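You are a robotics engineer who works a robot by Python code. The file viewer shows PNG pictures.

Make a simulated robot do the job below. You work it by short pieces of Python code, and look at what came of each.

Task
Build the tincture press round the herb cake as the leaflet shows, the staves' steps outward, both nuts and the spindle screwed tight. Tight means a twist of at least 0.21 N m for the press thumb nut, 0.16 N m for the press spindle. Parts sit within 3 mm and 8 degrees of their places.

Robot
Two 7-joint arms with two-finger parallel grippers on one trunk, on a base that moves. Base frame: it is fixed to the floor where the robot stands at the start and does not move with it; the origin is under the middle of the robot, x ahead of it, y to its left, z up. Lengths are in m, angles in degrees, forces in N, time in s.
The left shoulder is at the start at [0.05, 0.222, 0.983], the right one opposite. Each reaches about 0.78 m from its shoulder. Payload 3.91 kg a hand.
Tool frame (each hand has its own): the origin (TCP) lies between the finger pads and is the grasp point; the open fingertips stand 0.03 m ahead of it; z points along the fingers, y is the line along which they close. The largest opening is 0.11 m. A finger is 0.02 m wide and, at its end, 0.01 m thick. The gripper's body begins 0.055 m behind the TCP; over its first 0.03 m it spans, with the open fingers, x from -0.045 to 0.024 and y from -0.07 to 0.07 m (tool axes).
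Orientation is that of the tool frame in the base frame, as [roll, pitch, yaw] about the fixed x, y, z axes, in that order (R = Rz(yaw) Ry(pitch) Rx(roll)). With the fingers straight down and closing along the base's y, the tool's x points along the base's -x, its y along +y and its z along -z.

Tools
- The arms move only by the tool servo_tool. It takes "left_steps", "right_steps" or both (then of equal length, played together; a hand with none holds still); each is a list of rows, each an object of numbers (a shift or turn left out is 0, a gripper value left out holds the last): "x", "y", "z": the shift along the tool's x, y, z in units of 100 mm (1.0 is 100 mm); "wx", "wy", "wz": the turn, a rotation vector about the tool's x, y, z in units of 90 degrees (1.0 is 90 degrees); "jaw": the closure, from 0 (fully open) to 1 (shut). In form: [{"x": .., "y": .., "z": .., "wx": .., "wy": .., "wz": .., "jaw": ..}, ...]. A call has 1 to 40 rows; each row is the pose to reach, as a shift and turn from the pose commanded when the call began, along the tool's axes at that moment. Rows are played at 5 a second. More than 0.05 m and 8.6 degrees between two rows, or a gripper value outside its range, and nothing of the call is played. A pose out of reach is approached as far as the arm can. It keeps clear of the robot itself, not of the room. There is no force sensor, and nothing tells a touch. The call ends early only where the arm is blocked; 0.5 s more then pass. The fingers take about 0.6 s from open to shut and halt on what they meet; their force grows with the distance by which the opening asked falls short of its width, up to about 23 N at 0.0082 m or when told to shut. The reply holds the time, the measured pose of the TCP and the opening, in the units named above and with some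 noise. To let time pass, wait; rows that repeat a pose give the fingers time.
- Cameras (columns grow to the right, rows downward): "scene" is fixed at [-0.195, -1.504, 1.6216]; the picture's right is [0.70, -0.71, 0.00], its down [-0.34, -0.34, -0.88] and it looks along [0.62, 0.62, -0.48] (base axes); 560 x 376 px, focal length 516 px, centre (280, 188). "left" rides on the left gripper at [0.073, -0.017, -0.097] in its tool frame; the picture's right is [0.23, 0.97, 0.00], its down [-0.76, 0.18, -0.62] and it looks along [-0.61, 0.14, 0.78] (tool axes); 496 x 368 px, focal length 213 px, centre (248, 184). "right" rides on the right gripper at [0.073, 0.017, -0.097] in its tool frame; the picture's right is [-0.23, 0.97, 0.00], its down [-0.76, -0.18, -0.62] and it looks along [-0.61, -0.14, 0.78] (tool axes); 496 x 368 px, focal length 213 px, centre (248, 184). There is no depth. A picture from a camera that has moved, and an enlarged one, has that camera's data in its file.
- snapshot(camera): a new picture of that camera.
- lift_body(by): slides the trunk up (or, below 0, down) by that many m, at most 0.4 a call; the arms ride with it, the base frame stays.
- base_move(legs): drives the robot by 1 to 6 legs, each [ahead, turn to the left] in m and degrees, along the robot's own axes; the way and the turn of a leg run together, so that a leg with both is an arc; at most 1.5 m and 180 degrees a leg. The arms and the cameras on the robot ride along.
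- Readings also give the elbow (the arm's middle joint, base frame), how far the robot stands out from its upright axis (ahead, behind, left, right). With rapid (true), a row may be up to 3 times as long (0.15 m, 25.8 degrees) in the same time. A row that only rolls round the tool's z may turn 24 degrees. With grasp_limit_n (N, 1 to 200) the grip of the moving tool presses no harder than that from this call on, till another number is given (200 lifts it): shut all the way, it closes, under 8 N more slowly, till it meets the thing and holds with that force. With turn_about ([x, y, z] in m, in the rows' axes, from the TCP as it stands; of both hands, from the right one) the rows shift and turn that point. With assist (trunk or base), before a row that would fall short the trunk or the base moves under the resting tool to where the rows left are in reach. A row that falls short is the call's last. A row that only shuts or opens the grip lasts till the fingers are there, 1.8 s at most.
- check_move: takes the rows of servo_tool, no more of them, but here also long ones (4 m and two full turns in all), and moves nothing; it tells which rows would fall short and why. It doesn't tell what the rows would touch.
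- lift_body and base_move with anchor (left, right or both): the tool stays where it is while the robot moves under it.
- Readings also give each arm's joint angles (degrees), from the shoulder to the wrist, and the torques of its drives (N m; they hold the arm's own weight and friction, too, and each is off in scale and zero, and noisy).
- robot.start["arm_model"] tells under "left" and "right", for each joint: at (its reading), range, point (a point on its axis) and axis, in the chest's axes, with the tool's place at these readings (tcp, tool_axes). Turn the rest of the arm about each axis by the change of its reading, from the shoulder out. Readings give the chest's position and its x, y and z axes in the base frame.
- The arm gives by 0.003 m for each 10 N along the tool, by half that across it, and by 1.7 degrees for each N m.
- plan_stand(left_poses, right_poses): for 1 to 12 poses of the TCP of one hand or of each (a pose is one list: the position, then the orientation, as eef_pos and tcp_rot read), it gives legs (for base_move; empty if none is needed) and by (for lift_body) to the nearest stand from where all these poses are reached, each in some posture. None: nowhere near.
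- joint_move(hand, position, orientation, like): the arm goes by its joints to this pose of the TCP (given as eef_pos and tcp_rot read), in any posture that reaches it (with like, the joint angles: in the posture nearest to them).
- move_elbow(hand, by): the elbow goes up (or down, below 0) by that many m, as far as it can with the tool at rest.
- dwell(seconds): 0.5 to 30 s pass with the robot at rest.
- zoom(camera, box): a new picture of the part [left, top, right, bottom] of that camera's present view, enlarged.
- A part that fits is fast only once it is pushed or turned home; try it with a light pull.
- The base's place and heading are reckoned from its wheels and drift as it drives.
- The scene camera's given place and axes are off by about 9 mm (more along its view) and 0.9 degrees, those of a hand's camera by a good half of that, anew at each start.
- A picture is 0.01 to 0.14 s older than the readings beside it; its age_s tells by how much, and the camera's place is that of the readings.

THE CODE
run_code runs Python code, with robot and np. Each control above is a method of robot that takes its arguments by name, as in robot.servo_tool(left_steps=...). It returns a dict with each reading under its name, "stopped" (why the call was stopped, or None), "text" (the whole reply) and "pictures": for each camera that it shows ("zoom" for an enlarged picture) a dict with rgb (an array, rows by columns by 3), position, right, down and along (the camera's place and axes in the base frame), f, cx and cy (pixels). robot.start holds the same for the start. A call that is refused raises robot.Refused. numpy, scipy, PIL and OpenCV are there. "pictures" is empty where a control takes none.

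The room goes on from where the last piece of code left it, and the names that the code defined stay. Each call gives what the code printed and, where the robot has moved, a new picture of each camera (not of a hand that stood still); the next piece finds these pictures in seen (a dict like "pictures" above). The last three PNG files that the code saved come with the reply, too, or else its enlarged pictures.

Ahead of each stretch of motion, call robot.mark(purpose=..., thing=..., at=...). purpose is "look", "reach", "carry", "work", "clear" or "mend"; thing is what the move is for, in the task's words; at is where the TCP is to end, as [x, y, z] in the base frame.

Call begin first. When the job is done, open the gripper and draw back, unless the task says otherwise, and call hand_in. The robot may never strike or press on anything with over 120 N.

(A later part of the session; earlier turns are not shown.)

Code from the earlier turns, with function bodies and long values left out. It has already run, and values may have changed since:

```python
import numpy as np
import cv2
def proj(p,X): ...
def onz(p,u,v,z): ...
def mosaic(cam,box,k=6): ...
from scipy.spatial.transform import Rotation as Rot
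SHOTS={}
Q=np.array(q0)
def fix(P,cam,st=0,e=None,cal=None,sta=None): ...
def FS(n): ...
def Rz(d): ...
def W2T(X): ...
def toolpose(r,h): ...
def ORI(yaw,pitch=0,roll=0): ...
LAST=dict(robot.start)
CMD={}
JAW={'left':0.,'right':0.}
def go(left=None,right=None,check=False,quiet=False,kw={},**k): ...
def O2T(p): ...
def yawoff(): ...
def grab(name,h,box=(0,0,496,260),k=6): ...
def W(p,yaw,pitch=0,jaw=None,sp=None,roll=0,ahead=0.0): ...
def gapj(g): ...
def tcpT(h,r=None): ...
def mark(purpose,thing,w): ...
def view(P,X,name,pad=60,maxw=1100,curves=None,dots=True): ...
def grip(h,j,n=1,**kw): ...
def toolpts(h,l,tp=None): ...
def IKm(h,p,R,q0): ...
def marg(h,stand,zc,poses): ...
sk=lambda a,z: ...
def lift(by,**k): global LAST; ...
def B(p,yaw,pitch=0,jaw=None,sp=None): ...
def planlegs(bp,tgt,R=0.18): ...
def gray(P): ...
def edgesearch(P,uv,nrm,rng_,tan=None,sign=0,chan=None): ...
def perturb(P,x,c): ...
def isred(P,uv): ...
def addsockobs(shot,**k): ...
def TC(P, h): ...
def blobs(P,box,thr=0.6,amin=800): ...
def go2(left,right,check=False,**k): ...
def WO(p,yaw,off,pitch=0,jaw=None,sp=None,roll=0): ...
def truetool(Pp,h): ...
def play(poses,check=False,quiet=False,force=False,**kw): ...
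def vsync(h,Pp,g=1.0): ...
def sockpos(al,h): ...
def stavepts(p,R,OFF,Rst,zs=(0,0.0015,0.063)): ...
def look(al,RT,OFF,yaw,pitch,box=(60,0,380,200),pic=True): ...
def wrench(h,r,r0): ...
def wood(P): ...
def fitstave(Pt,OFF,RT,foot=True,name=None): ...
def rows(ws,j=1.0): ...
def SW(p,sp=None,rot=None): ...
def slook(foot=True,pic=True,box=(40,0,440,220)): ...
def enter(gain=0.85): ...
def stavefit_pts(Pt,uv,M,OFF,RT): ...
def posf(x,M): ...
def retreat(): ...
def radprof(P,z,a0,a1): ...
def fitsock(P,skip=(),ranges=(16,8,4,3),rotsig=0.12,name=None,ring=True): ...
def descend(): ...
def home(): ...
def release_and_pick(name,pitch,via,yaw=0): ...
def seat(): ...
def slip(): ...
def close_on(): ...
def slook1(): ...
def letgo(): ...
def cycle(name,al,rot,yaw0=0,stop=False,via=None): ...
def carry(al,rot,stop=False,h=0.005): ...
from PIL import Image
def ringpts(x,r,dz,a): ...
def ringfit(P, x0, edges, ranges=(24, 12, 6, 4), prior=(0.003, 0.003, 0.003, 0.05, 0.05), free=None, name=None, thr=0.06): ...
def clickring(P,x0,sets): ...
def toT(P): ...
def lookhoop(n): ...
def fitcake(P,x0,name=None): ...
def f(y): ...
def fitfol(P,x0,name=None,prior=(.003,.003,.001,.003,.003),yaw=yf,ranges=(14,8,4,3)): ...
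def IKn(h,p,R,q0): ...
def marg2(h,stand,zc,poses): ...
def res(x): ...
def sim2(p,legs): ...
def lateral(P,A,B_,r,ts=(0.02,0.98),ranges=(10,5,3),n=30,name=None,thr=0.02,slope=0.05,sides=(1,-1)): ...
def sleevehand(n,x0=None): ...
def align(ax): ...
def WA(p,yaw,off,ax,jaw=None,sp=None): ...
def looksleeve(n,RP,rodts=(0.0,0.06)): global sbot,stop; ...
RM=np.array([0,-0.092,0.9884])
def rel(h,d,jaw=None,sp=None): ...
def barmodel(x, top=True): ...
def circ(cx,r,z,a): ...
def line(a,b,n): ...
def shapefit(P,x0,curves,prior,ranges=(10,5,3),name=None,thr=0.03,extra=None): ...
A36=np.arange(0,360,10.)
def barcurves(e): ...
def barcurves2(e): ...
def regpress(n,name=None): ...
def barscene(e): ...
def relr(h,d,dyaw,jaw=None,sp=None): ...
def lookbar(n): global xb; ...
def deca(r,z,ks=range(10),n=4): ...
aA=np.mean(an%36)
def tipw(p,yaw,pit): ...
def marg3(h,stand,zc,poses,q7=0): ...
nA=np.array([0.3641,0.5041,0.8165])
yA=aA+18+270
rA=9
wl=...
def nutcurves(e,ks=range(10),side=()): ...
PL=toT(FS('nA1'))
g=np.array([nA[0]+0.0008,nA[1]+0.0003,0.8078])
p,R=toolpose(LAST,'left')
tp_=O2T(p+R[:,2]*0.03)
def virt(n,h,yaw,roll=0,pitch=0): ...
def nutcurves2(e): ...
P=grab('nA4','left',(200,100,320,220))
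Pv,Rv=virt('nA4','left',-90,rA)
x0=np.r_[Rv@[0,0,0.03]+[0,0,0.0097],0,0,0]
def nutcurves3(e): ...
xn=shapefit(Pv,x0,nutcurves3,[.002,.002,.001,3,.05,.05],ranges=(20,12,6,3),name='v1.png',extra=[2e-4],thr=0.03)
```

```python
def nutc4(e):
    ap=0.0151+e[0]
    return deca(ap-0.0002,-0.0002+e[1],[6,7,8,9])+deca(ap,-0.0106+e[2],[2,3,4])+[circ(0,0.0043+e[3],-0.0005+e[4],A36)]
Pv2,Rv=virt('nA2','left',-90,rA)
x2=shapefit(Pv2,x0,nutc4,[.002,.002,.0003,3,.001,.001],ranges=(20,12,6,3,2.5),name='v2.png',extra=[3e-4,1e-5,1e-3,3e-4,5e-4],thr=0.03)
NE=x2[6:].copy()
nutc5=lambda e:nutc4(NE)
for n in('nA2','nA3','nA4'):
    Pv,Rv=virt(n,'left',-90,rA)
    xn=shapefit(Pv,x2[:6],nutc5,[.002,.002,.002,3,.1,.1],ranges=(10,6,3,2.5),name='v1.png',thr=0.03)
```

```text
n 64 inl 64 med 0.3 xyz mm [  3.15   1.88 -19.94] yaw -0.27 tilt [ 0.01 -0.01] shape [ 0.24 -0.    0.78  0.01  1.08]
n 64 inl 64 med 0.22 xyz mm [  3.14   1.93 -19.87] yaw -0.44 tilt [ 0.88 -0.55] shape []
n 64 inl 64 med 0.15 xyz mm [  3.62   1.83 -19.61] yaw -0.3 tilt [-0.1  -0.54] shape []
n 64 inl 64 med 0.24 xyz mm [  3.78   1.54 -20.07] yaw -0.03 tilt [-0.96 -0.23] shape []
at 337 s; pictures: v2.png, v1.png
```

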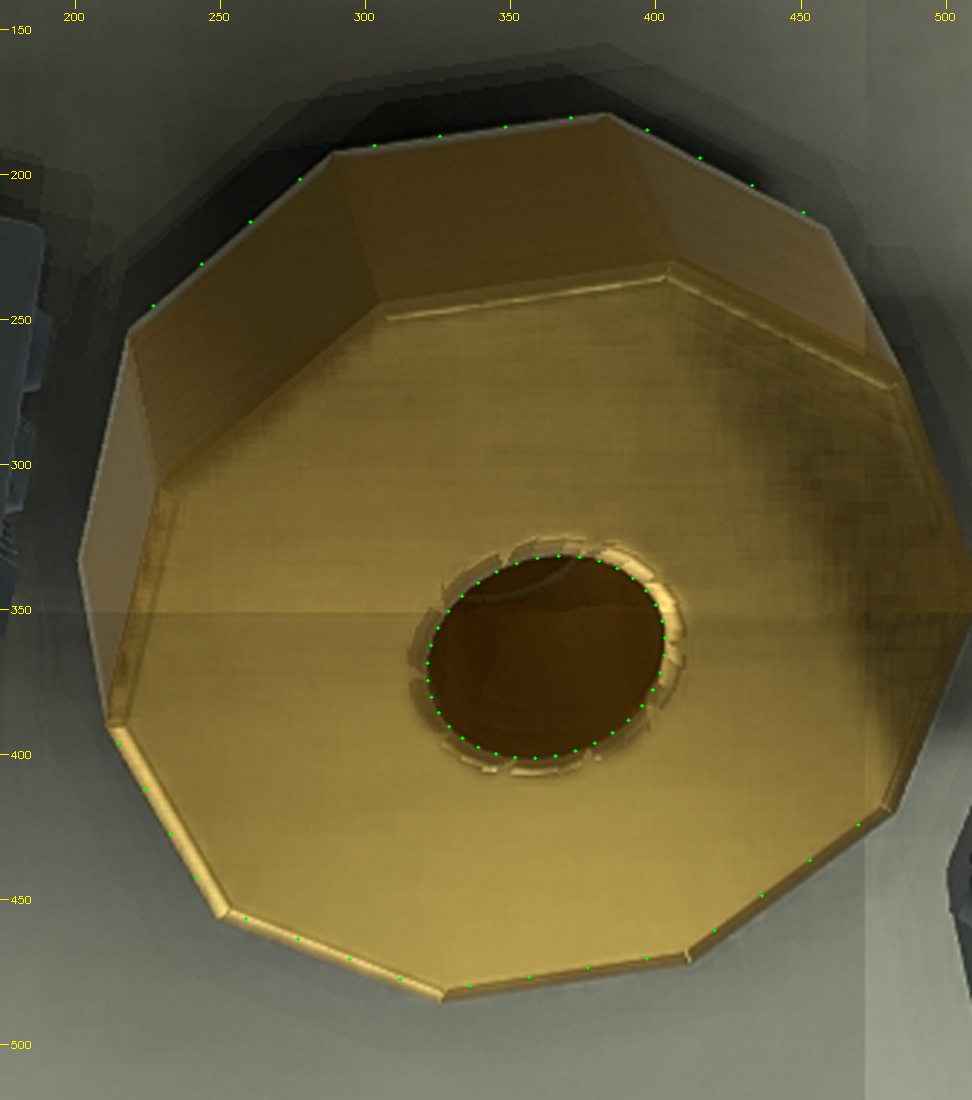

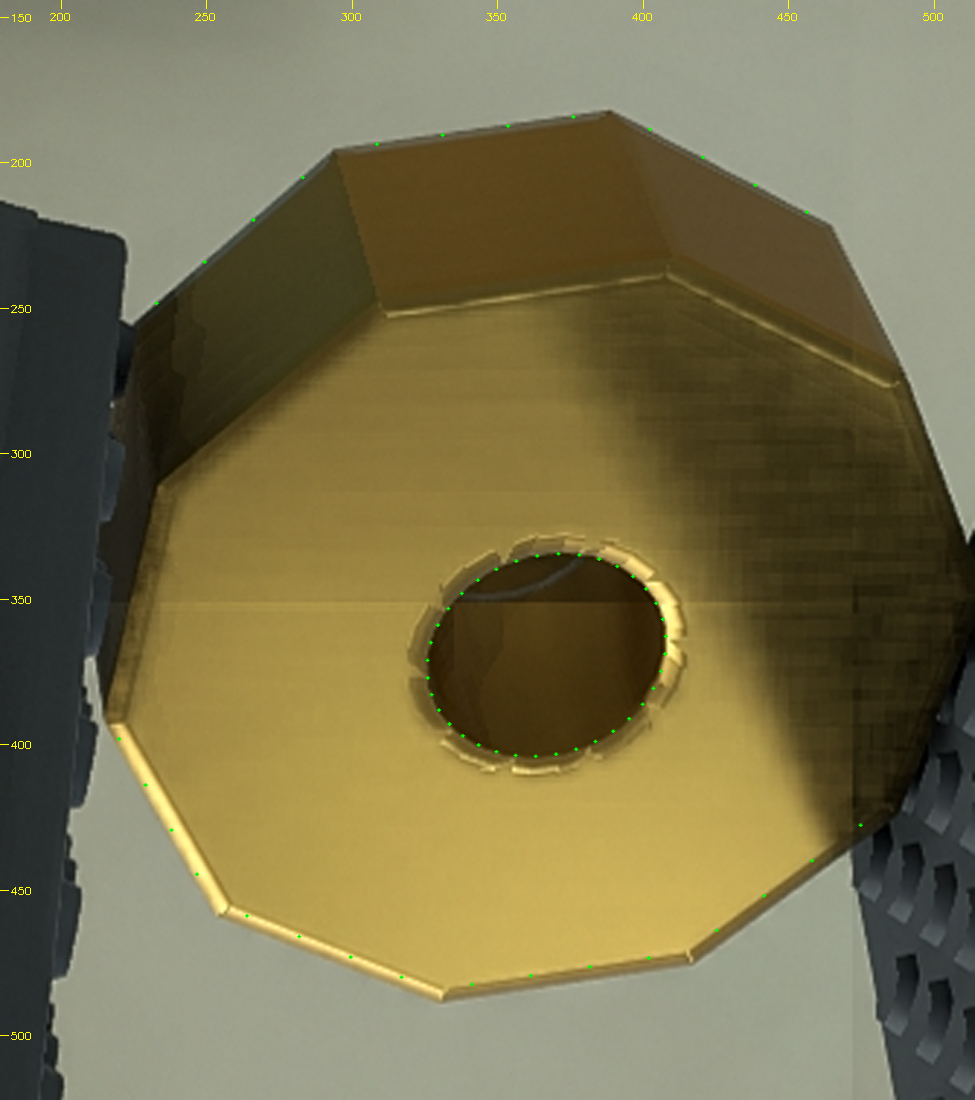

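```python
offn=Rv.T@np.array([0.0037,0.0017,-0.0358]);print(offn)
def WN(p,yaw,jaw=None,sp=None,roll=None): return WO(p,yaw,offn,roll=rA if roll is None else roll,jaw=jaw,sp=sp)
y0=226
wl=[WN([0.22,0.38,0.96],285),WN([0.07,0.12,1.035],250),WN([0.004,-0.075,1.03],y0+2),WN(RM+[0,0,0.022],y0,sp=0.02),WN(RM+[0,0,0.012],y0,sp=0.007)]
go(left=wl)
P=grab('nA5','left',(120,0,400,235));PL=toT(FS('nA5'))
xbar=np.array([-0.0007,-0.0001,0.9685,89.9,0,0])
def barend(e,sg=-1):
    w=0.0169
    return [line([sg*0.02,w,0],[sg*0.108,w,0],24),line([sg*0.02,-w,0],[sg*0.108,-w,0],24),line([sg*0.11,-0.015,0],[sg*0.11,0.015,0],8),circ(0,0.0139,0.0105,A36),circ(0,0.0065,0.0105,A36)]
view(PL,np.vstack([barmodel(xbar)(c) for c in barend(0)]+[[RM,RM-[0,0,0.02]]]),'v1.png',pad=60)
S=mosaic('scene',[205,130,250,175],6);Image.fromarray(S['rgb']).resize((810,810),Image.BICUBIC).save('v3.png')
```

```text
[ 0.0017 -0.0019  0.0359]
left pos [ 0.7461 -0.423   1.0351] err mm [ 1.6  2.1 -1.1] rot err [ 0.06 -0.08 -0.05] gap 0.032 
   q [107.8, 35.2, -88.4, 103.9, -81.6, 95.2, 162.1] tq [11.98, -0.21, 5.75, -1.36, -0.19, -0.05, 0.03] elb [0.8906, -0.1659, 1.1743]
t 341.0 stopped None base [0.413, -0.1136, -58.5] chest [0.4157, -0.1123, 1.0985] out [0.485, 0.293, 0.436, 0.578]
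at 341 s; pictures: scene, left, v1.png, v3.png
```

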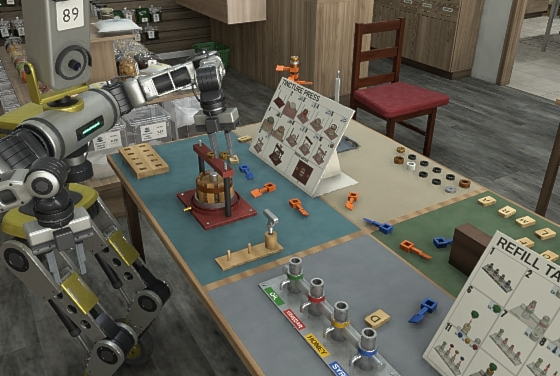

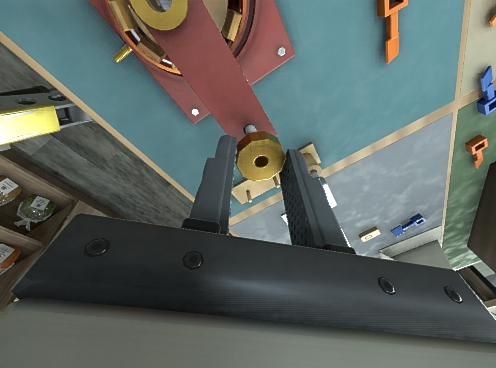

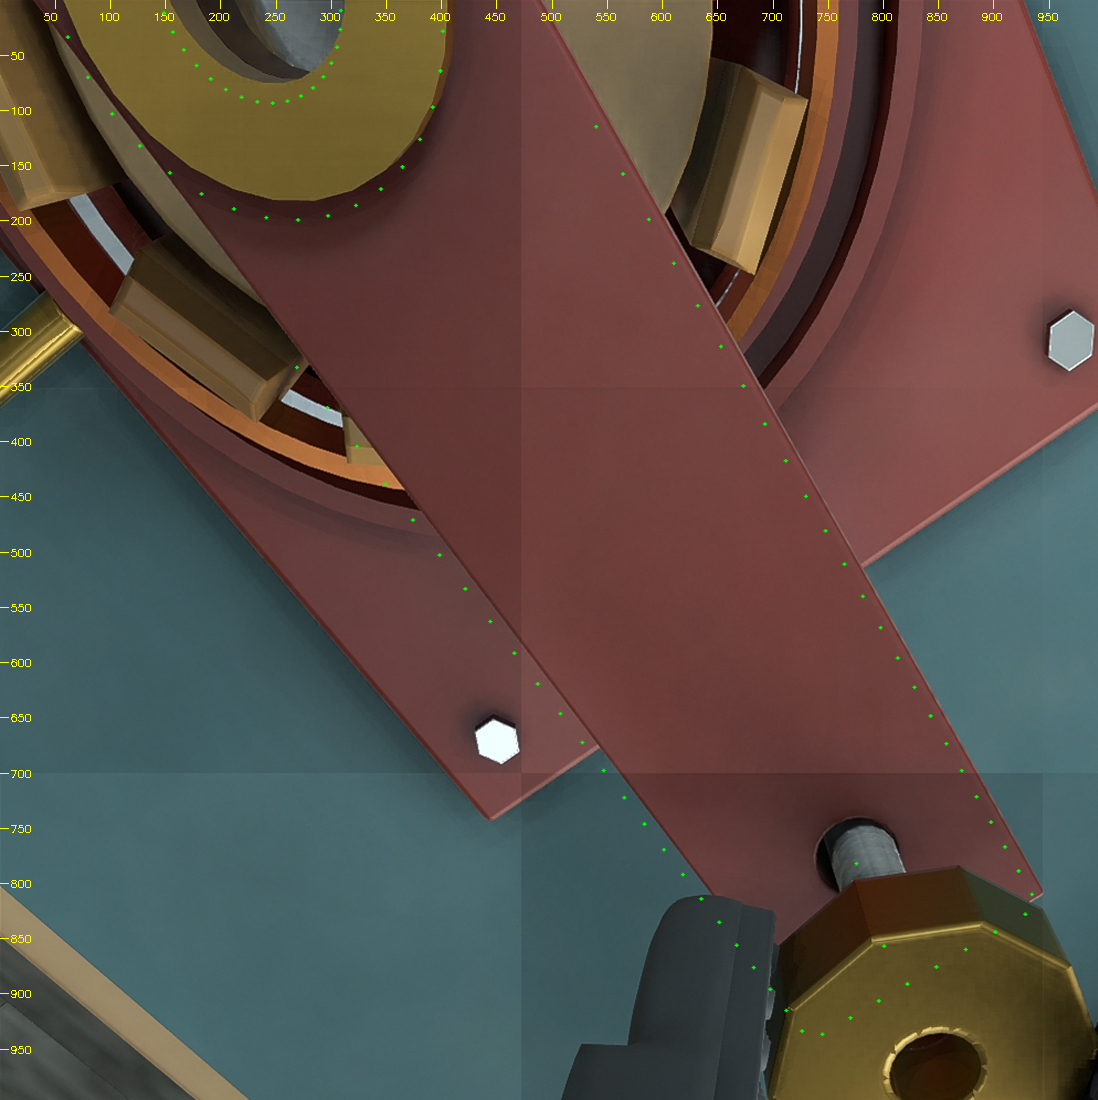

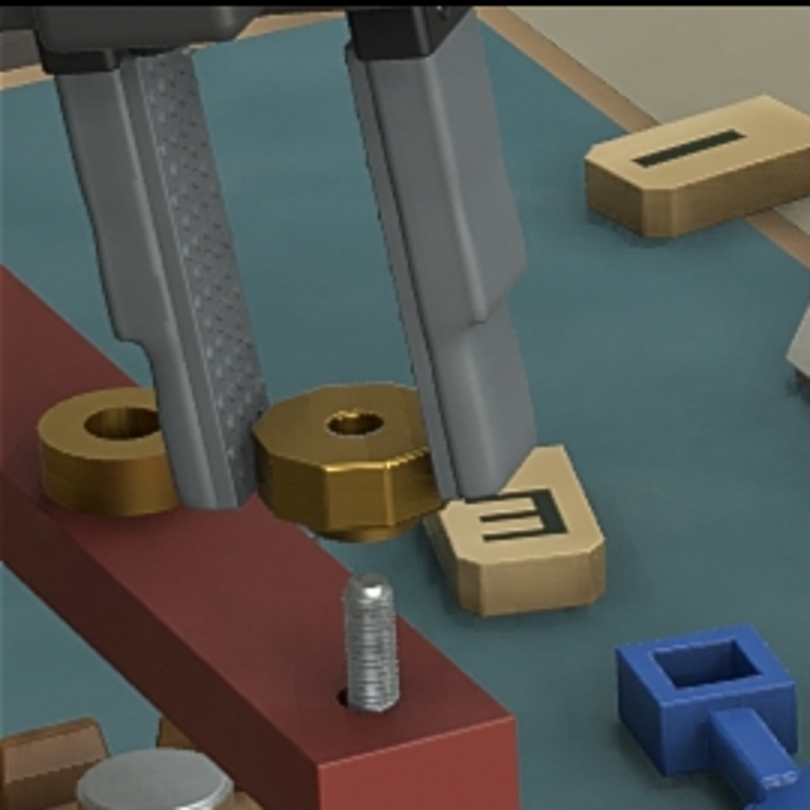

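```python
def looknut(n,RX,sg,yaw,hole=np.arange(-30,130,8.),SBX=None,fresh=True,rough=(30,16,8,4,3)):
    global offn
    if fresh: grab(n,'left',(120,0,400,235))
    Pw=FS(n);PL=toT(Pw)
    cur=lambda e:[line([sg*0.02,0.0169,0],[sg*0.095,0.0169,0],24),line([sg*0.02,-0.0169,0],[sg*0.095,-0.0169,0],24),circ(0,0.0139,0.0105,A36),circ(0,0.0065,0.0105,A36),circ(sg*0.092,0.0048,0,hole)]
    x=shapefit(PL,xbar,cur,[.004,.004,.001,0.3,.002,.002],ranges=rough,name='v1.png')
    rod=barmodel(x)([Rz(-xbar[3])@(RX-xbar[:3])])[0]
    nn,a,_=lateral(PL,rod-[0,0,0.02],rod-[0,0,0.012],0.004,ts=(0.1,0.9),slope=0.001,ranges=(5,3),n=10)
    Pv,Rv_=virt(n,'left',-90,rA)
    xn=shapefit(Pv,x2[:6],nutc5,[.002,.002,.001,3,.02,.02],ranges=(10,6,3,2.5),thr=0.03)
    p,R=truetool(Pw,'left');hub=W2T(p+R@Rv_.T@(xn[:3]+[0,0,-0.016]))
    d=hub-rod;print('hub-rod mm',np.round(d*1e3,2),'rod lateral check',round(a*1e3,2),'nut axis',np.round(Rz(-Q[3])@R@Rv_.T@[0,0,1],4),'frame shift',np.round((rod-RX)*1e3,2))
    S=mosaic('scene',SBX or [205,130,250,175],6);PSc=toT(fix(S,'scene'))
    n3,a2,_=lateral(PSc,RX,RX-[0,0,0.02],0.004,ts=(0.25,0.9),slope=0.003,ranges=(3,2.5),n=14)
    q=RX+d
    xs=ringfit(PSc,np.r_[q+[0,0,0.016],0,0],[(0.0043,0,np.arange(0,360,20.))],ranges=(4,3),prior=(.002,.002,.0005,.001,.001),thr=0.02)
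    print('scene lateral mm',round((n3@(xs[:3]-RX)-a2)*1e3,2),'hand says',round(n3@d*1e3,2),'normal',np.round(n3,2))
    view(PSc,np.vstack([ringpts(xs,0.0043,0,np.radians(np.arange(0,360,45.))),[RX]]),'v3.png',pad=70)
    return d
d=looknut('nA5',RM,-1,y0,fresh=False)
```

```text
n 98 inl 90 med 0.28 xyz mm [  0.44   0.72 968.79] yaw 90.01 tilt [-0.33  0.01] shape []
  lat n 20 inl 20 shift mm [-0.03 -0.03 -0.03] normal [ 0.98 -0.22  0.  ]
n 64 inl 59 med 0.39 xyz mm [  3.8    1.38 -20.02] yaw -0.82 tilt [ 0.33 -1.2 ] shape []
hub-rod mm [-0.18  0.62 10.79] rod lateral check -0.03 nut axis [-0.0014 -0.0001  1.    ] frame shift [ 1.32  0.71 -0.24]
  lat n 28 inl 28 shift mm [-0.03 -0.03 -0.  ] normal [ 0.91 -0.4   0.  ]
n 18 inl 18 med 0.27 x mm [  -0.49  -91.97 1015.1 ] tilt [-0. -0.] dr,dz [-0.47 -0.  ]
scene lateral mm -0.43 hand says -0.42 normal [ 0.91 -0.4   0.  ]
at 341 s; pictures: v1.png, v3.png
```

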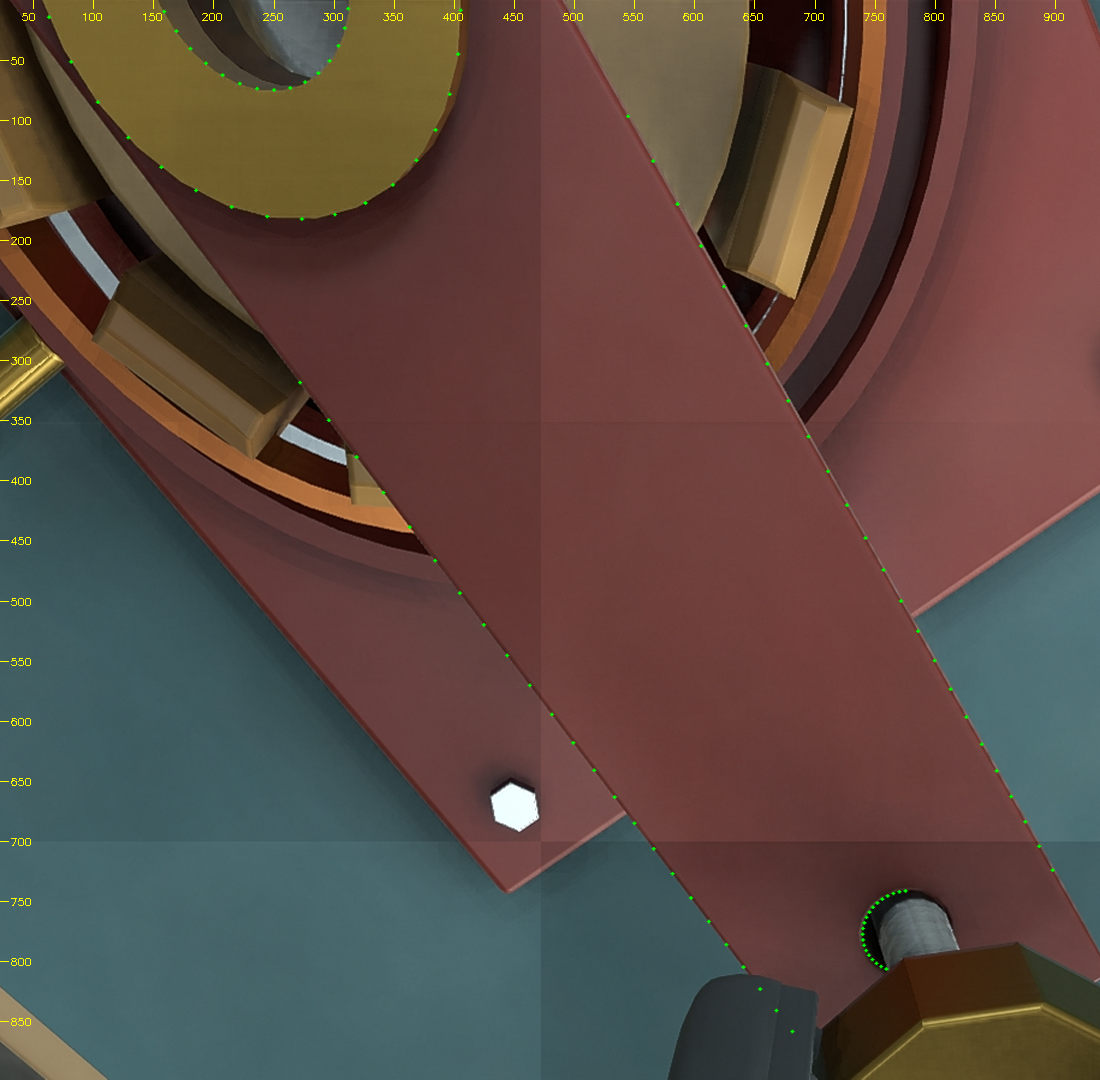

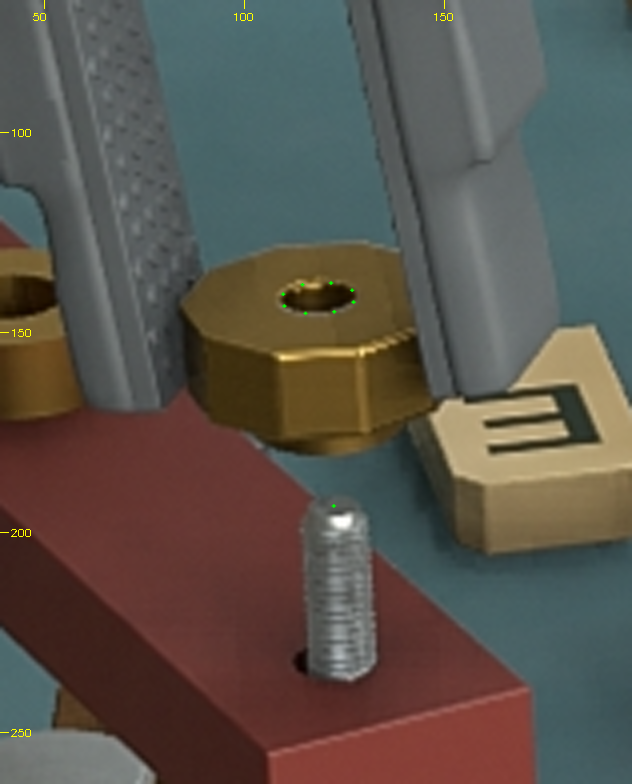

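```python
r0=LAST;z0=tcpT('left')[2]
go(left=[rel('left',[0.0001,-0.0005,-0.008],sp=0.005),rel('left',[0.0001,-0.0005,-0.0150],sp=0.003)])
print(wrench('left',LAST,r0),tcpT('left')[2]-z0)
def nutz(SBX=[205,130,250,175],RX=RM,zg=None,name='v3.png'):
    S=mosaic('scene',SBX,6);PSc=toT(fix(S,'scene'))
    if zg is not None:
        xs=ringfit(PSc,np.r_[RX[:2],zg,0,0],[(0.0039,0,np.arange(0,360,20.))],ranges=(6,4,3),prior=(.0002,.0002,.005,.001,.001),thr=0.02)
        view(PSc,np.vstack([ringpts(xs,0.0043,0,np.radians(np.arange(0,360,90.))),[RX,RX-[0,0,0.02]]]),name,pad=70);return xs[2]
    view(PSc,np.array([RX+[0,0,0.01],RX-[0,0,0.02]]),name,pad=70,dots=False)
print(nutz(zg=1.0002))
P=grab('nA6','left',(200,100,320,220));Image.fromarray(P['rgb']).save('v1.png')
```

```text
left pos [ 0.7435 -0.4251  1.02  ] err mm [-1.   0.5 -1.2] rot err [ 0.11 -0.16 -0.05] gap 0.032 
   q [106.3, 35.2, -89.3, 104.6, -83.1, 93.9, 162.6] tq [12.2, -0.85, 5.86, -1.53, -0.19, -0.33, 0.05] elb [0.8907, -0.1667, 1.1716]
t 342.2 stopped None base [0.413, -0.1135, -58.4] chest [0.4158, -0.1121, 1.0985] out [0.486, 0.293, 0.435, 0.578]
[-0.7 -1.5  0.1] -0.015099999999999891
n 18 inl 18 med 0.34 x mm [ -0.   -92.   999.71] tilt [-0. -0.] dr,dz [-0.04 -0.  ]
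0.9997065921419687
at 342 s; pictures: scene, left, v3.png, v1.png
```

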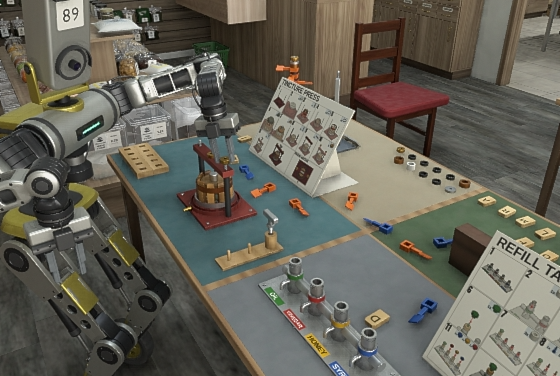

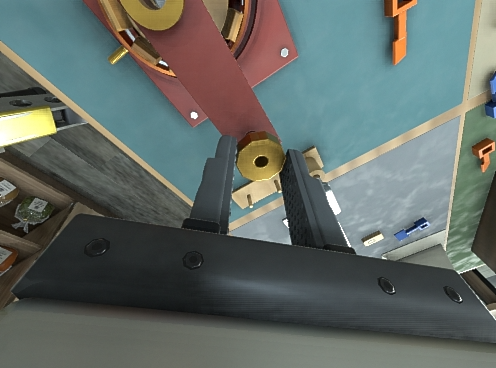

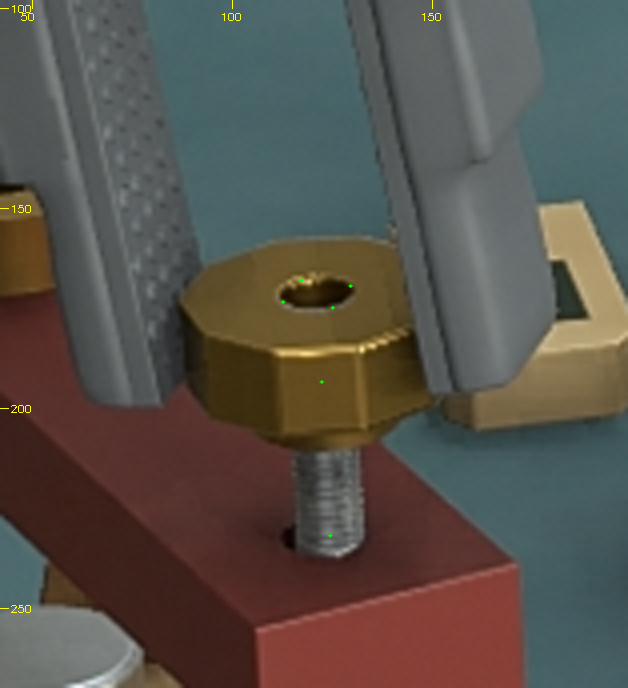

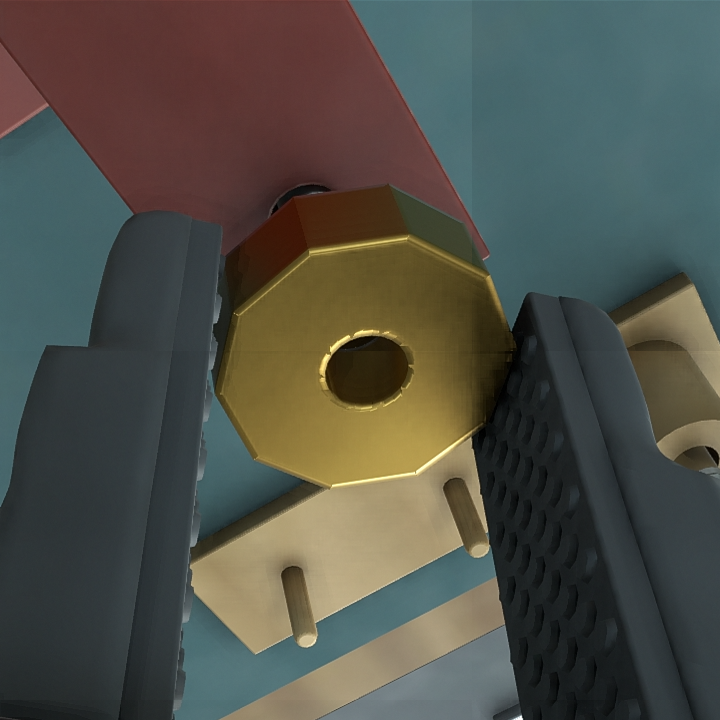

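```python
zt=0.9997
for i in range(4):
    z1=tcpT('left')[2]
    play({'left':rows([rel('left',[0,0,-0.0018]),rel('left',[0,0,-0.0035])])},quiet=True)
    F=wrench('left',LAST,r0);dz=tcpT('left')[2]-z1;zt2=nutz(zg=zt+dz);print(F,dz,zt2,LAST['left_finger_gap'])
    done=(zt-zt2)<0.002 or F[2]>4;zt=zt2
    if done: break
P=grab('nA7','left',(200,100,320,220));Image.fromarray(P['rgb']).save('v1.png')
```

```text
n 18 inl 18 med 0.24 x mm [  0.03 -92.01 996.34] tilt [-0. -0.] dr,dz [-0.03 -0.  ]
[-1.1 -2.9 -1.2] -0.0032000000000000917 0.9963439980093982 0.032
n 18 inl 18 med 0.3 x mm [ -0.01 -91.99 992.43] tilt [-0. -0.] dr,dz [-0.04 -0.  ]
[ 0.3 -0.1  0.1] -0.0034999999999998366 0.9924280062689993 0.032
n 18 inl 15 med 0.52 x mm [ -0.12 -91.96 988.83] tilt [0. 0.] dr,dz [ 0.02 -0.  ]
[ 2.2 -1.   1.1] -0.0029000000000001247 0.9888251049628133 0.032
n 18 inl 15 med 0.67 x mm [  0.01 -92.01 989.61] tilt [-0.  0.] dr,dz [-2.96  0.  ]
[ 2.2 -1.8 -6. ] 0.0 0.9896073221430985 0.0319
at 345 s; pictures: scene, left, v3.png, v1.png
```

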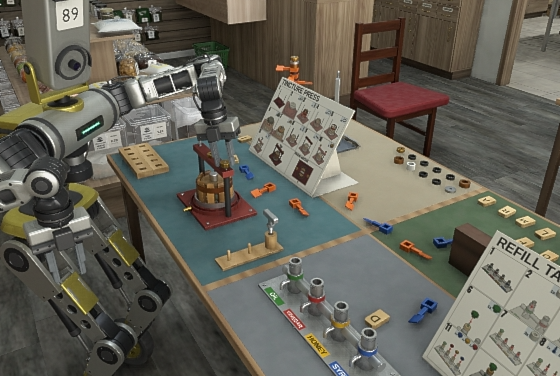

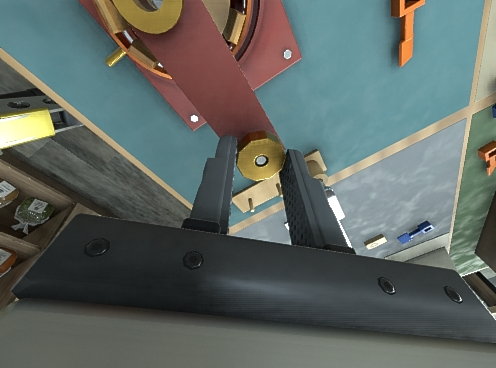

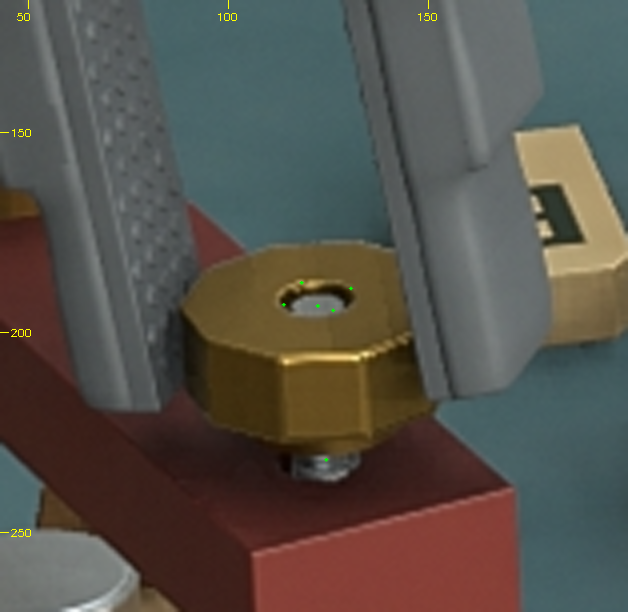

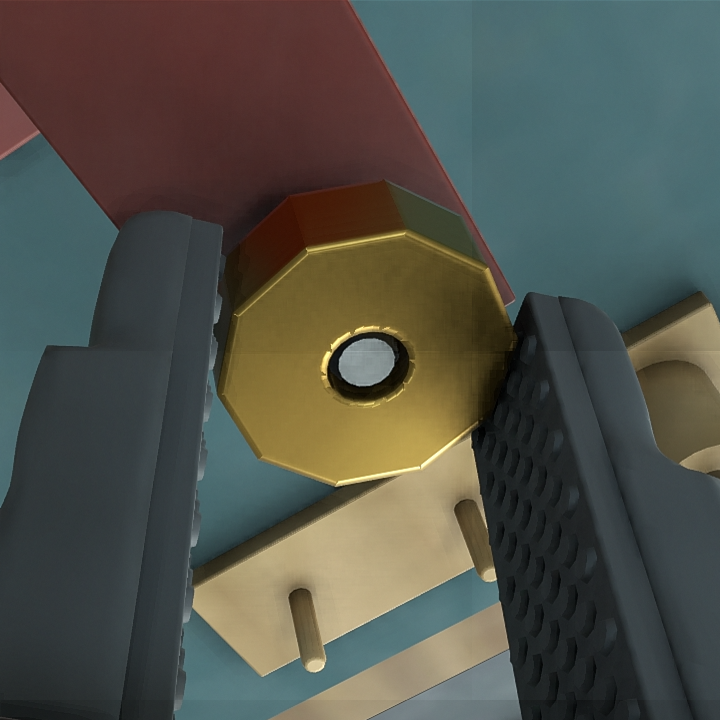

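```python
mark('work','thumb nut',W([0,-0.092,1.003],y0))
w=rel('left',[0,0,0.003])
play({'left':[(w[0],w[1],gapj(0.041))]*2},quiet=True)
axM=RM[:2]+[0.0013,0.0007]
go(left=[W(np.r_[axM,1.0082],y0,jaw=gapj(0.041))],w=3.5)
def nutintool(n,yawrel=0.0,z=0.019,name='v1.png',rough=(24,12,6,3,2.5)):
    """nut top centre in tool axes (x,y,z) and the flats' turn against the pads"""
    grab(n,'left',(200,100,320,220));Pv,Rv_=virt(n,'left',-90,0)
    def cur(e):
        ap=0.0151+NE[0];return deca(ap-0.0002,-0.0002,[6,7,8,9])+deca(ap,-0.0106+NE[2],[2,3,4])
    x=shapefit(Pv,[0,0,-z,yawrel,0,0],cur,[.003,.003,.002,6,.005,.005],ranges=rough,thr=0.03,name=name)
    return x
x=nutintool('nA8');print(tcpT('left'))
```

```text
left pos [ 0.7495 -0.4282  1.0074] err mm [ 0.1 -1.5 -0.8] rot err [ 0.2  -0.11  0.05] gap 0.0407 
   q [103.6, 33.3, -89.4, 97.0, -77.7, 96.7, 157.5] tq [12.47, -0.4, 5.63, -1.05, 0.07, 0.12, 0.0] elb [0.8881, -0.1789, 1.1597]
t 346.5 stopped None base [0.413, -0.1135, -58.5] chest [0.4158, -0.1123, 1.0985] out [0.5, 0.293, 0.429, 0.578]
n 28 inl 26 med 0.36 xyz mm [ -0.73  -0.01 -16.43] yaw -0.68 tilt [6.62 0.17] shape []
[ 0.0017 -0.0927  1.0074]
at 347 s; pictures: scene, left, v1.png
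```

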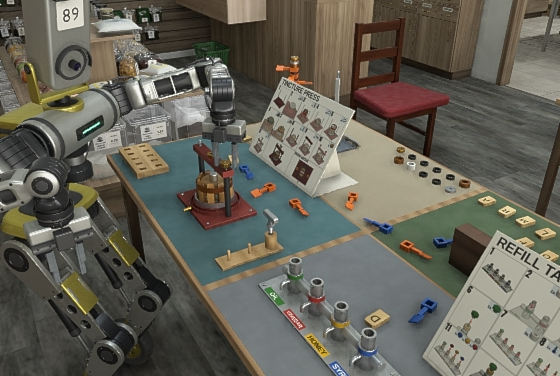

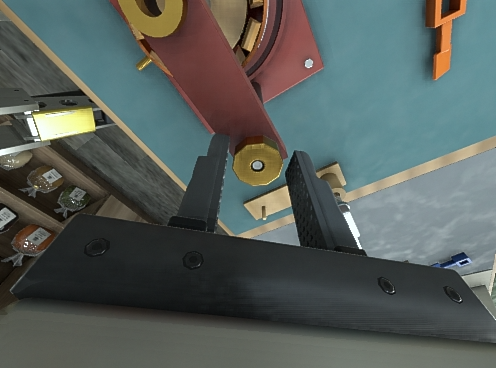

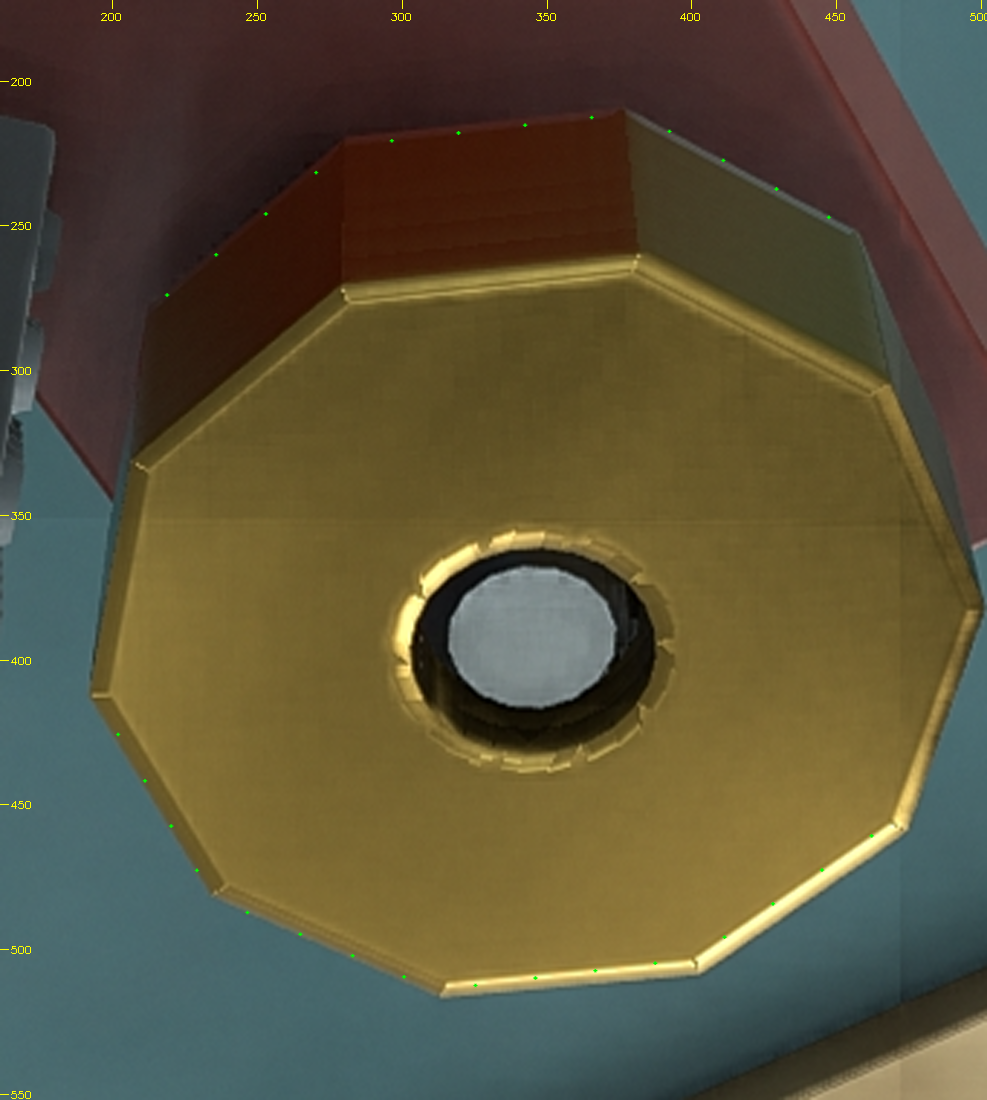

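```python
def rodintool(n,fresh=True,name='v1.png',h='left'):
    if fresh: grab(n,h,(200,100,320,220))
    Pt=TC(SHOTS[n],h);z=tcpT(h)[2]-0.9884
    im=Pt['rgb'].astype(float);u,v=proj(Pt,np.array([0,0,z]));sub=im[int(v-70):int(v+70),int(u-70):int(u+70)]
    m=((sub[...,2]>0.85*sub[...,0])&(sub[...,2]>90)).astype(np.uint8);m=cv2.erode(m,np.ones((5,5)));k,lab,st,cen=cv2.connectedComponentsWithStats(m);i=1+np.argmax(st[1:,4])
    c=onz(Pt,cen[i][0]+int(u-70)+0.5,cen[i][1]+int(v-70)+0.5,z)
    x=ringfit(Pt,np.r_[c,0,0],[(0.0030,0,np.arange(0,360,12.))],ranges=(5,3),prior=(.001,.001,.00005,.001,.001),free=[[3e-4,1e-6]],name=name)
    return x[:3]
print(rodintool('nA8',False))
```

```text
n 30 inl 30 med 0.1 x mm [-1.17 -1.   19.  ] tilt [-0. -0.] dr,dz [ 0.03 -0.  ]
[-0.0012 -0.001   0.019 ]
at 347 s; pictures: v1.png
```

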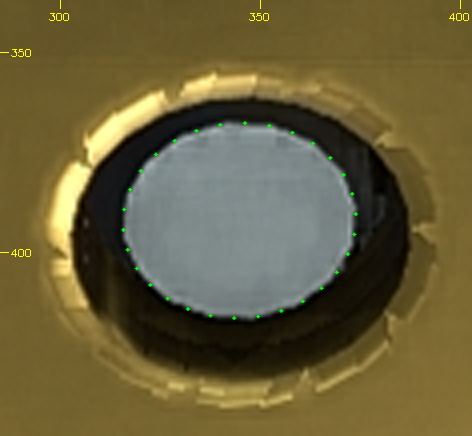

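```python
def tshift(h,d,jaw=None):
    p,R=CMD[h];return (p+R@np.array(d,float),R,JAW[h] if jaw is None else jaw)
def stroke(h,deg,dz=0.0,step=23.0,quiet=True,jaw=None,**kw):
    """roll about the tool z; deg>0 is clockwise seen from above"""
    p,R=CMD[h];n=int(np.ceil(abs(deg)/step));wv=np.ones(n+(1 if n>3 else 0))
    if n>3: wv[0]=0.55;wv[-1]=0.45
    s=np.cumsum(wv)/wv.sum();j=JAW[h] if jaw is None else jaw
    return play({h:[(p+R[:,2]*dz*t,R@Rz(deg*t),j) for t in s]},quiet=quiet,**kw)
play({'left':[tshift('left',[-0.0010,-0.0009,0],gapj(0.037))]},quiet=True)
grip('left',1.0,grasp_limit_n=10);rg0=LAST
print(rodintool('nA9'),tcpT('left'))
def st7(h='left'): print('q7',LAST[h+'_joint angles'][6],'tq7',LAST[h+'_joint torques'][6],'gap',LAST[h+'_finger_gap'],'z',round(tcpT(h)[2],4),'cmd z',round(O2T(CMD[h][0])[2],4),'F',wrench(h,LAST,rg0),LAST['stopped'])
stroke('left',144,0.0015);st7()
print(rodintool('nA10'))
P=SHOTS['nA10'];Image.fromarray(P['rgb']).save('v2.png');nutz()
```

```text
left pos [ 0.7492 -0.4256  1.0061] err mm [ 1.1  1.  -2.1] rot err [ 0.25 -0.19  0.05] gap 0.0311 
   q [103.6, 33.3, -89.4, 97.3, -77.7, 96.7, 157.7] tq [12.62, 0.12, 5.97, -0.91, 0.01, 0.01, 0.03] elb [0.8881, -0.1789, 1.1597]
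t 348.0 stopped None base [0.413, -0.1135, -58.5] chest [0.4157, -0.1122, 1.0985] out [0.499, 0.293, 0.429, 0.578]
n 30 inl 30 med 0.12 x mm [-0.11 -0.04 17.7 ] tilt [-0. -0.] dr,dz [-0.01 -0.  ]
[-0.0001 -0.      0.0177] [ 0.0009 -0.0902  1.0061]
q7 14.8 tq7 -0.04 gap 0.0311 z 1.0056 cmd z 1.0067 F [-0.9  0.1 -2.9] None
n 30 inl 30 med 0.08 x mm [-0.1  -0.02 17.2 ] tilt [-0. -0.] dr,dz [-0. -0.]
[-0.0001 -0.      0.0172]
at 350 s; pictures: scene, left, v1.png, v2.png, v3.png
```

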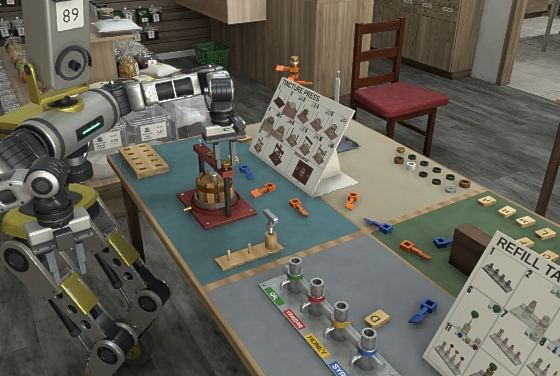

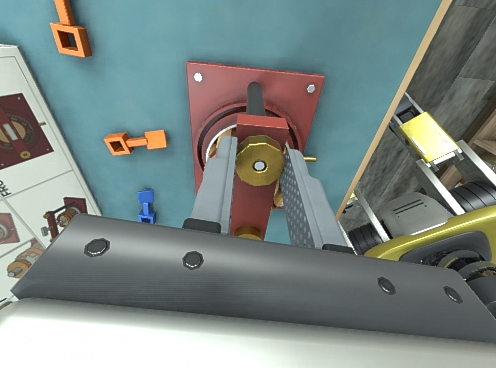

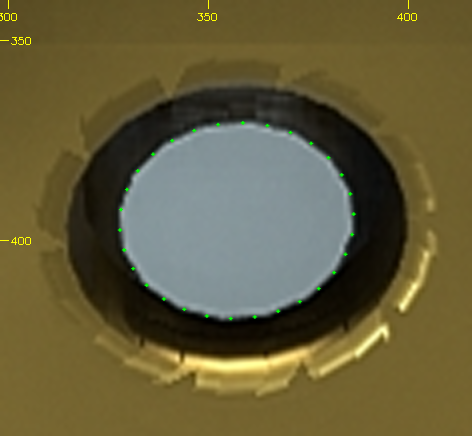

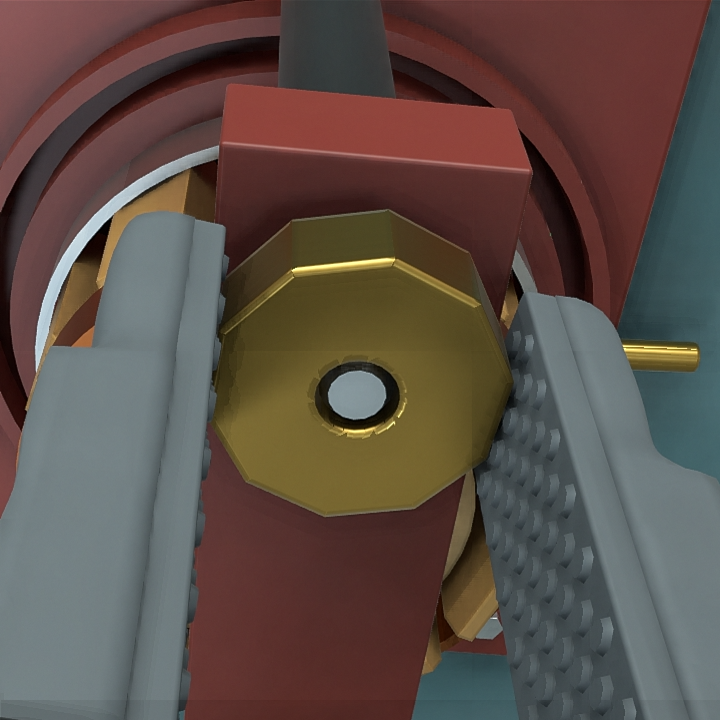

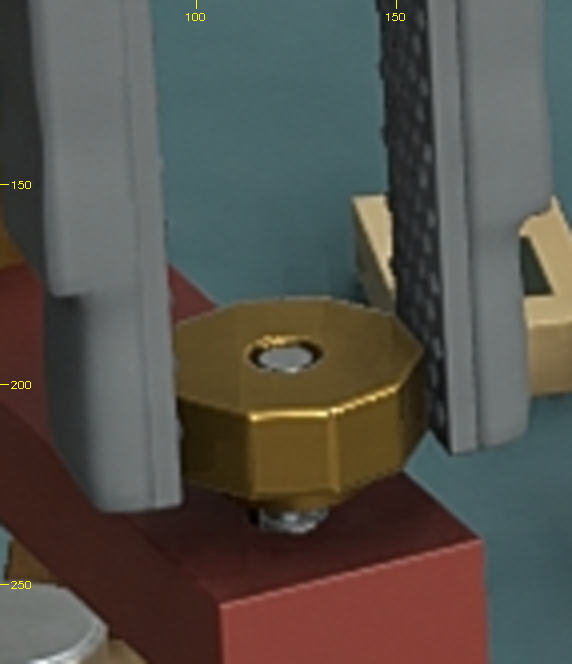

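```python
def nutheight(n,yawrel=0):
    # nut top against rod tip, from the bore's rim and the tip's disc in the hand camera
    Pt=TC(SHOTS[n],'left');r_=rodintool(n,False,None)
    x=ringfit(Pt,np.r_[r_,0,0],[(0.0043,0,np.arange(-50,50,6.))],ranges=(10,5,3),prior=(1e-6,1e-6,.005,1e-4,1e-4),free=[[1e-6,1e-6]])
    return r_[2]-x[2]
stroke('left',180,0.0008);st7()
grab('nA11','left',(200,100,320,220));print(rodintool('nA11',False,None));Image.fromarray(SHOTS['nA11']['rgb']).save('v2.png');nutz()
```

```text
q7 -165.4 tq7 -0.05 gap 0.0305 z 1.0056 cmd z 1.0059 F [-1.7 -1.3 -3.1] None
n 30 inl 30 med 0.12 x mm [-0.48  0.16 17.2 ] tilt [-0. -0.] dr,dz [ 0.03 -0.  ]
[-0.0005  0.0002  0.0172]
at 352 s; pictures: scene, left, v2.png, v3.png
```

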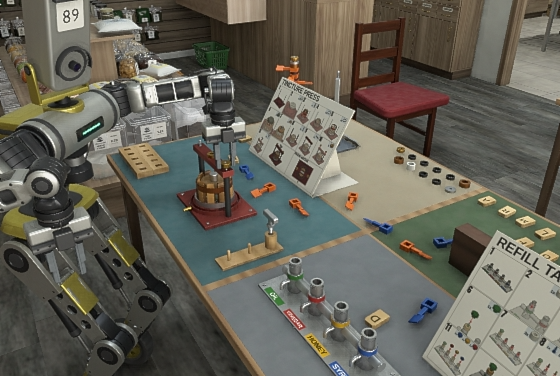

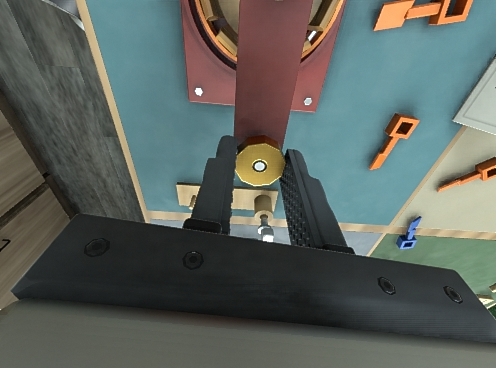

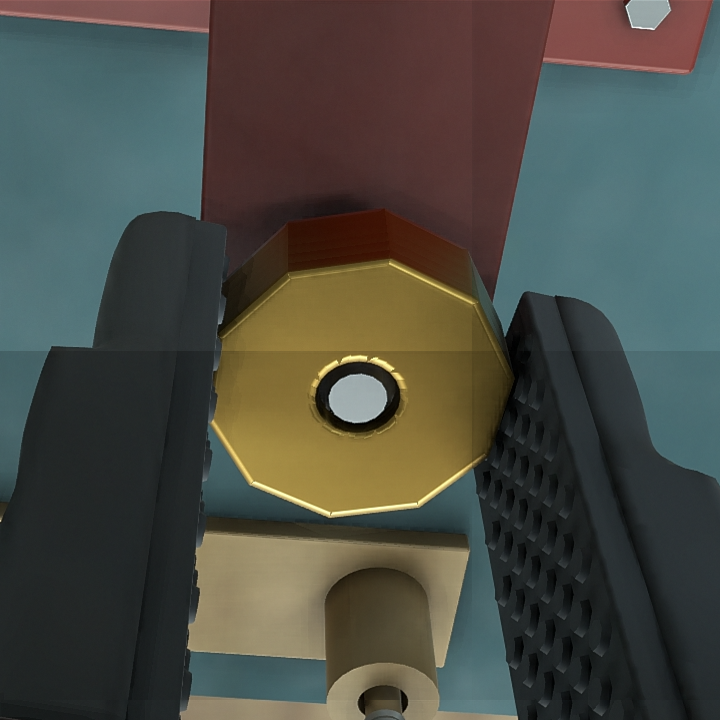

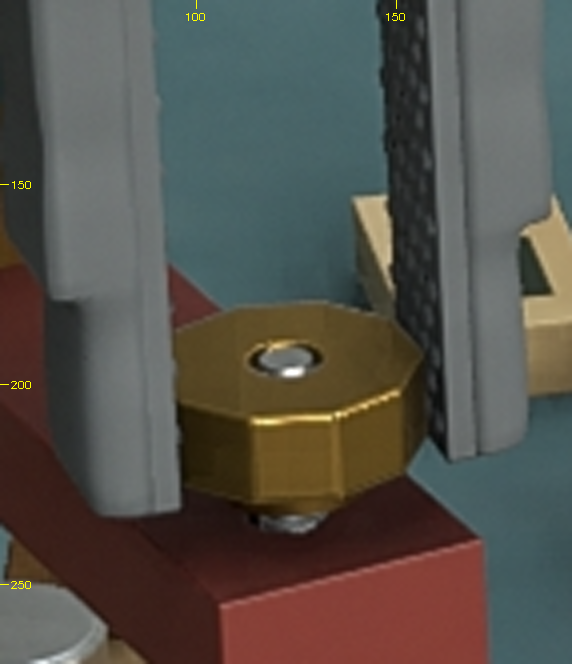

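```python
def ratchet(h,back,fwd,dz,opengap=0.041,shift=(0,0,0),**kw):
    p,R=CMD[h];jo=gapj(opengap);L=[(p,R,jo)]
    def prof(deg):
        n=int(np.ceil(abs(deg)/23.));wv=np.ones(n+1);wv[0]=0.55;wv[-1]=0.45;return np.cumsum(wv)/wv.sum()
    p1=p+Rz(yawoff())@np.array(shift,float)
    L+=[(p+(p1-p)*t,R@Rz(-back*t),jo) for t in prof(back)];R1=R@Rz(-back)
    L+=[(p1,R1,jo),(p1,R1,1.0)]
    if fwd: L+=[(p1+R[:,2]*dz*t,R1@Rz(fwd*t),1.0) for t in prof(fwd)]
    return play({h:L},quiet=True,**kw)
ratchet('left',324,324,0.0014);st7()
grab('nA12','left',(200,100,320,220));print(rodintool('nA12',False,None));Image.fromarray(SHOTS['nA12']['rgb']).save('v2.png');nutz()
```

```text
Traceback (most recent call last):
  File "code172", line 10, in <module>
    ratchet('left',324,324,0.0014);st7()
    ~~~~~~~^^^^^^^^^^^^^^^^^^^^^^^
  File "code172", line 9, in ratchet
    return play({h:L},quiet=True,**kw)
  File "code56", line 10, in play
    if 'every row is in reach' not in t: raise RuntimeError(t)
                                         ^^^^^^^^^^^^^^^^^^^^^
RuntimeError: left hand would fall short: row 10, 11, 12, 13, 14, 15, 16, 17, 18, 19, 20, 21, 22, 23, 24, 25, 26, 27 (row 10: joint 6, 7 at its end (1 is at the shoulder); short by 0.001 m and 168.0 degrees; another posture of the arm reaches the last pose; with assist the robot looks for a place from which the rows are in reach)
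at 352 s; pictures: scene
```

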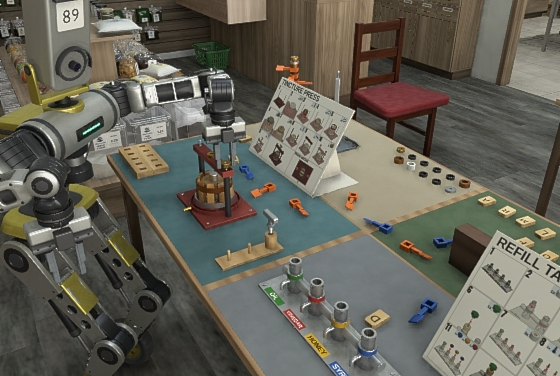

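```python
def torows(h,poses):
    p0,R0=CMD[h];rows_=[];prev=np.zeros(3)
    for p,R,j in poses:
        d=R0.T@(p-p0)*10;v=Rot.from_matrix(R0.T@R).as_rotvec();a=np.linalg.norm(v)
        if a>1e-6: v=min([v/a*(a+2*np.pi*k) for k in(-1,0,1)],key=lambda x:np.linalg.norm(x-prev))
        prev=v;wv=np.degrees(v)/90
        rows_.append(dict(x=float(d[0]),y=float(d[1]),z=float(d[2]),wx=float(wv[0]),wy=float(wv[1]),wz=float(wv[2]),jaw=float(np.clip(j,0,1))))
    return rows_
ratchet('left',324,324,0.0014);st7()
grab('nA12','left',(200,100,320,220));print(rodintool('nA12',False,None));Image.fromarray(SHOTS['nA12']['rgb']).save('v2.png');nutz()
```

```text
q7 -165.4 tq7 -0.05 gap 0.0315 z 1.0039 cmd z 1.0045 F [-0.5  0.9 -2.8] None
n 30 inl 29 med 0.14 x mm [-0.34  0.15 15.5 ] tilt [-0. -0.] dr,dz [ 0.01 -0.  ]
[-0.0003  0.0001  0.0155]
at 361 s; pictures: scene, v2.png, v3.png
```

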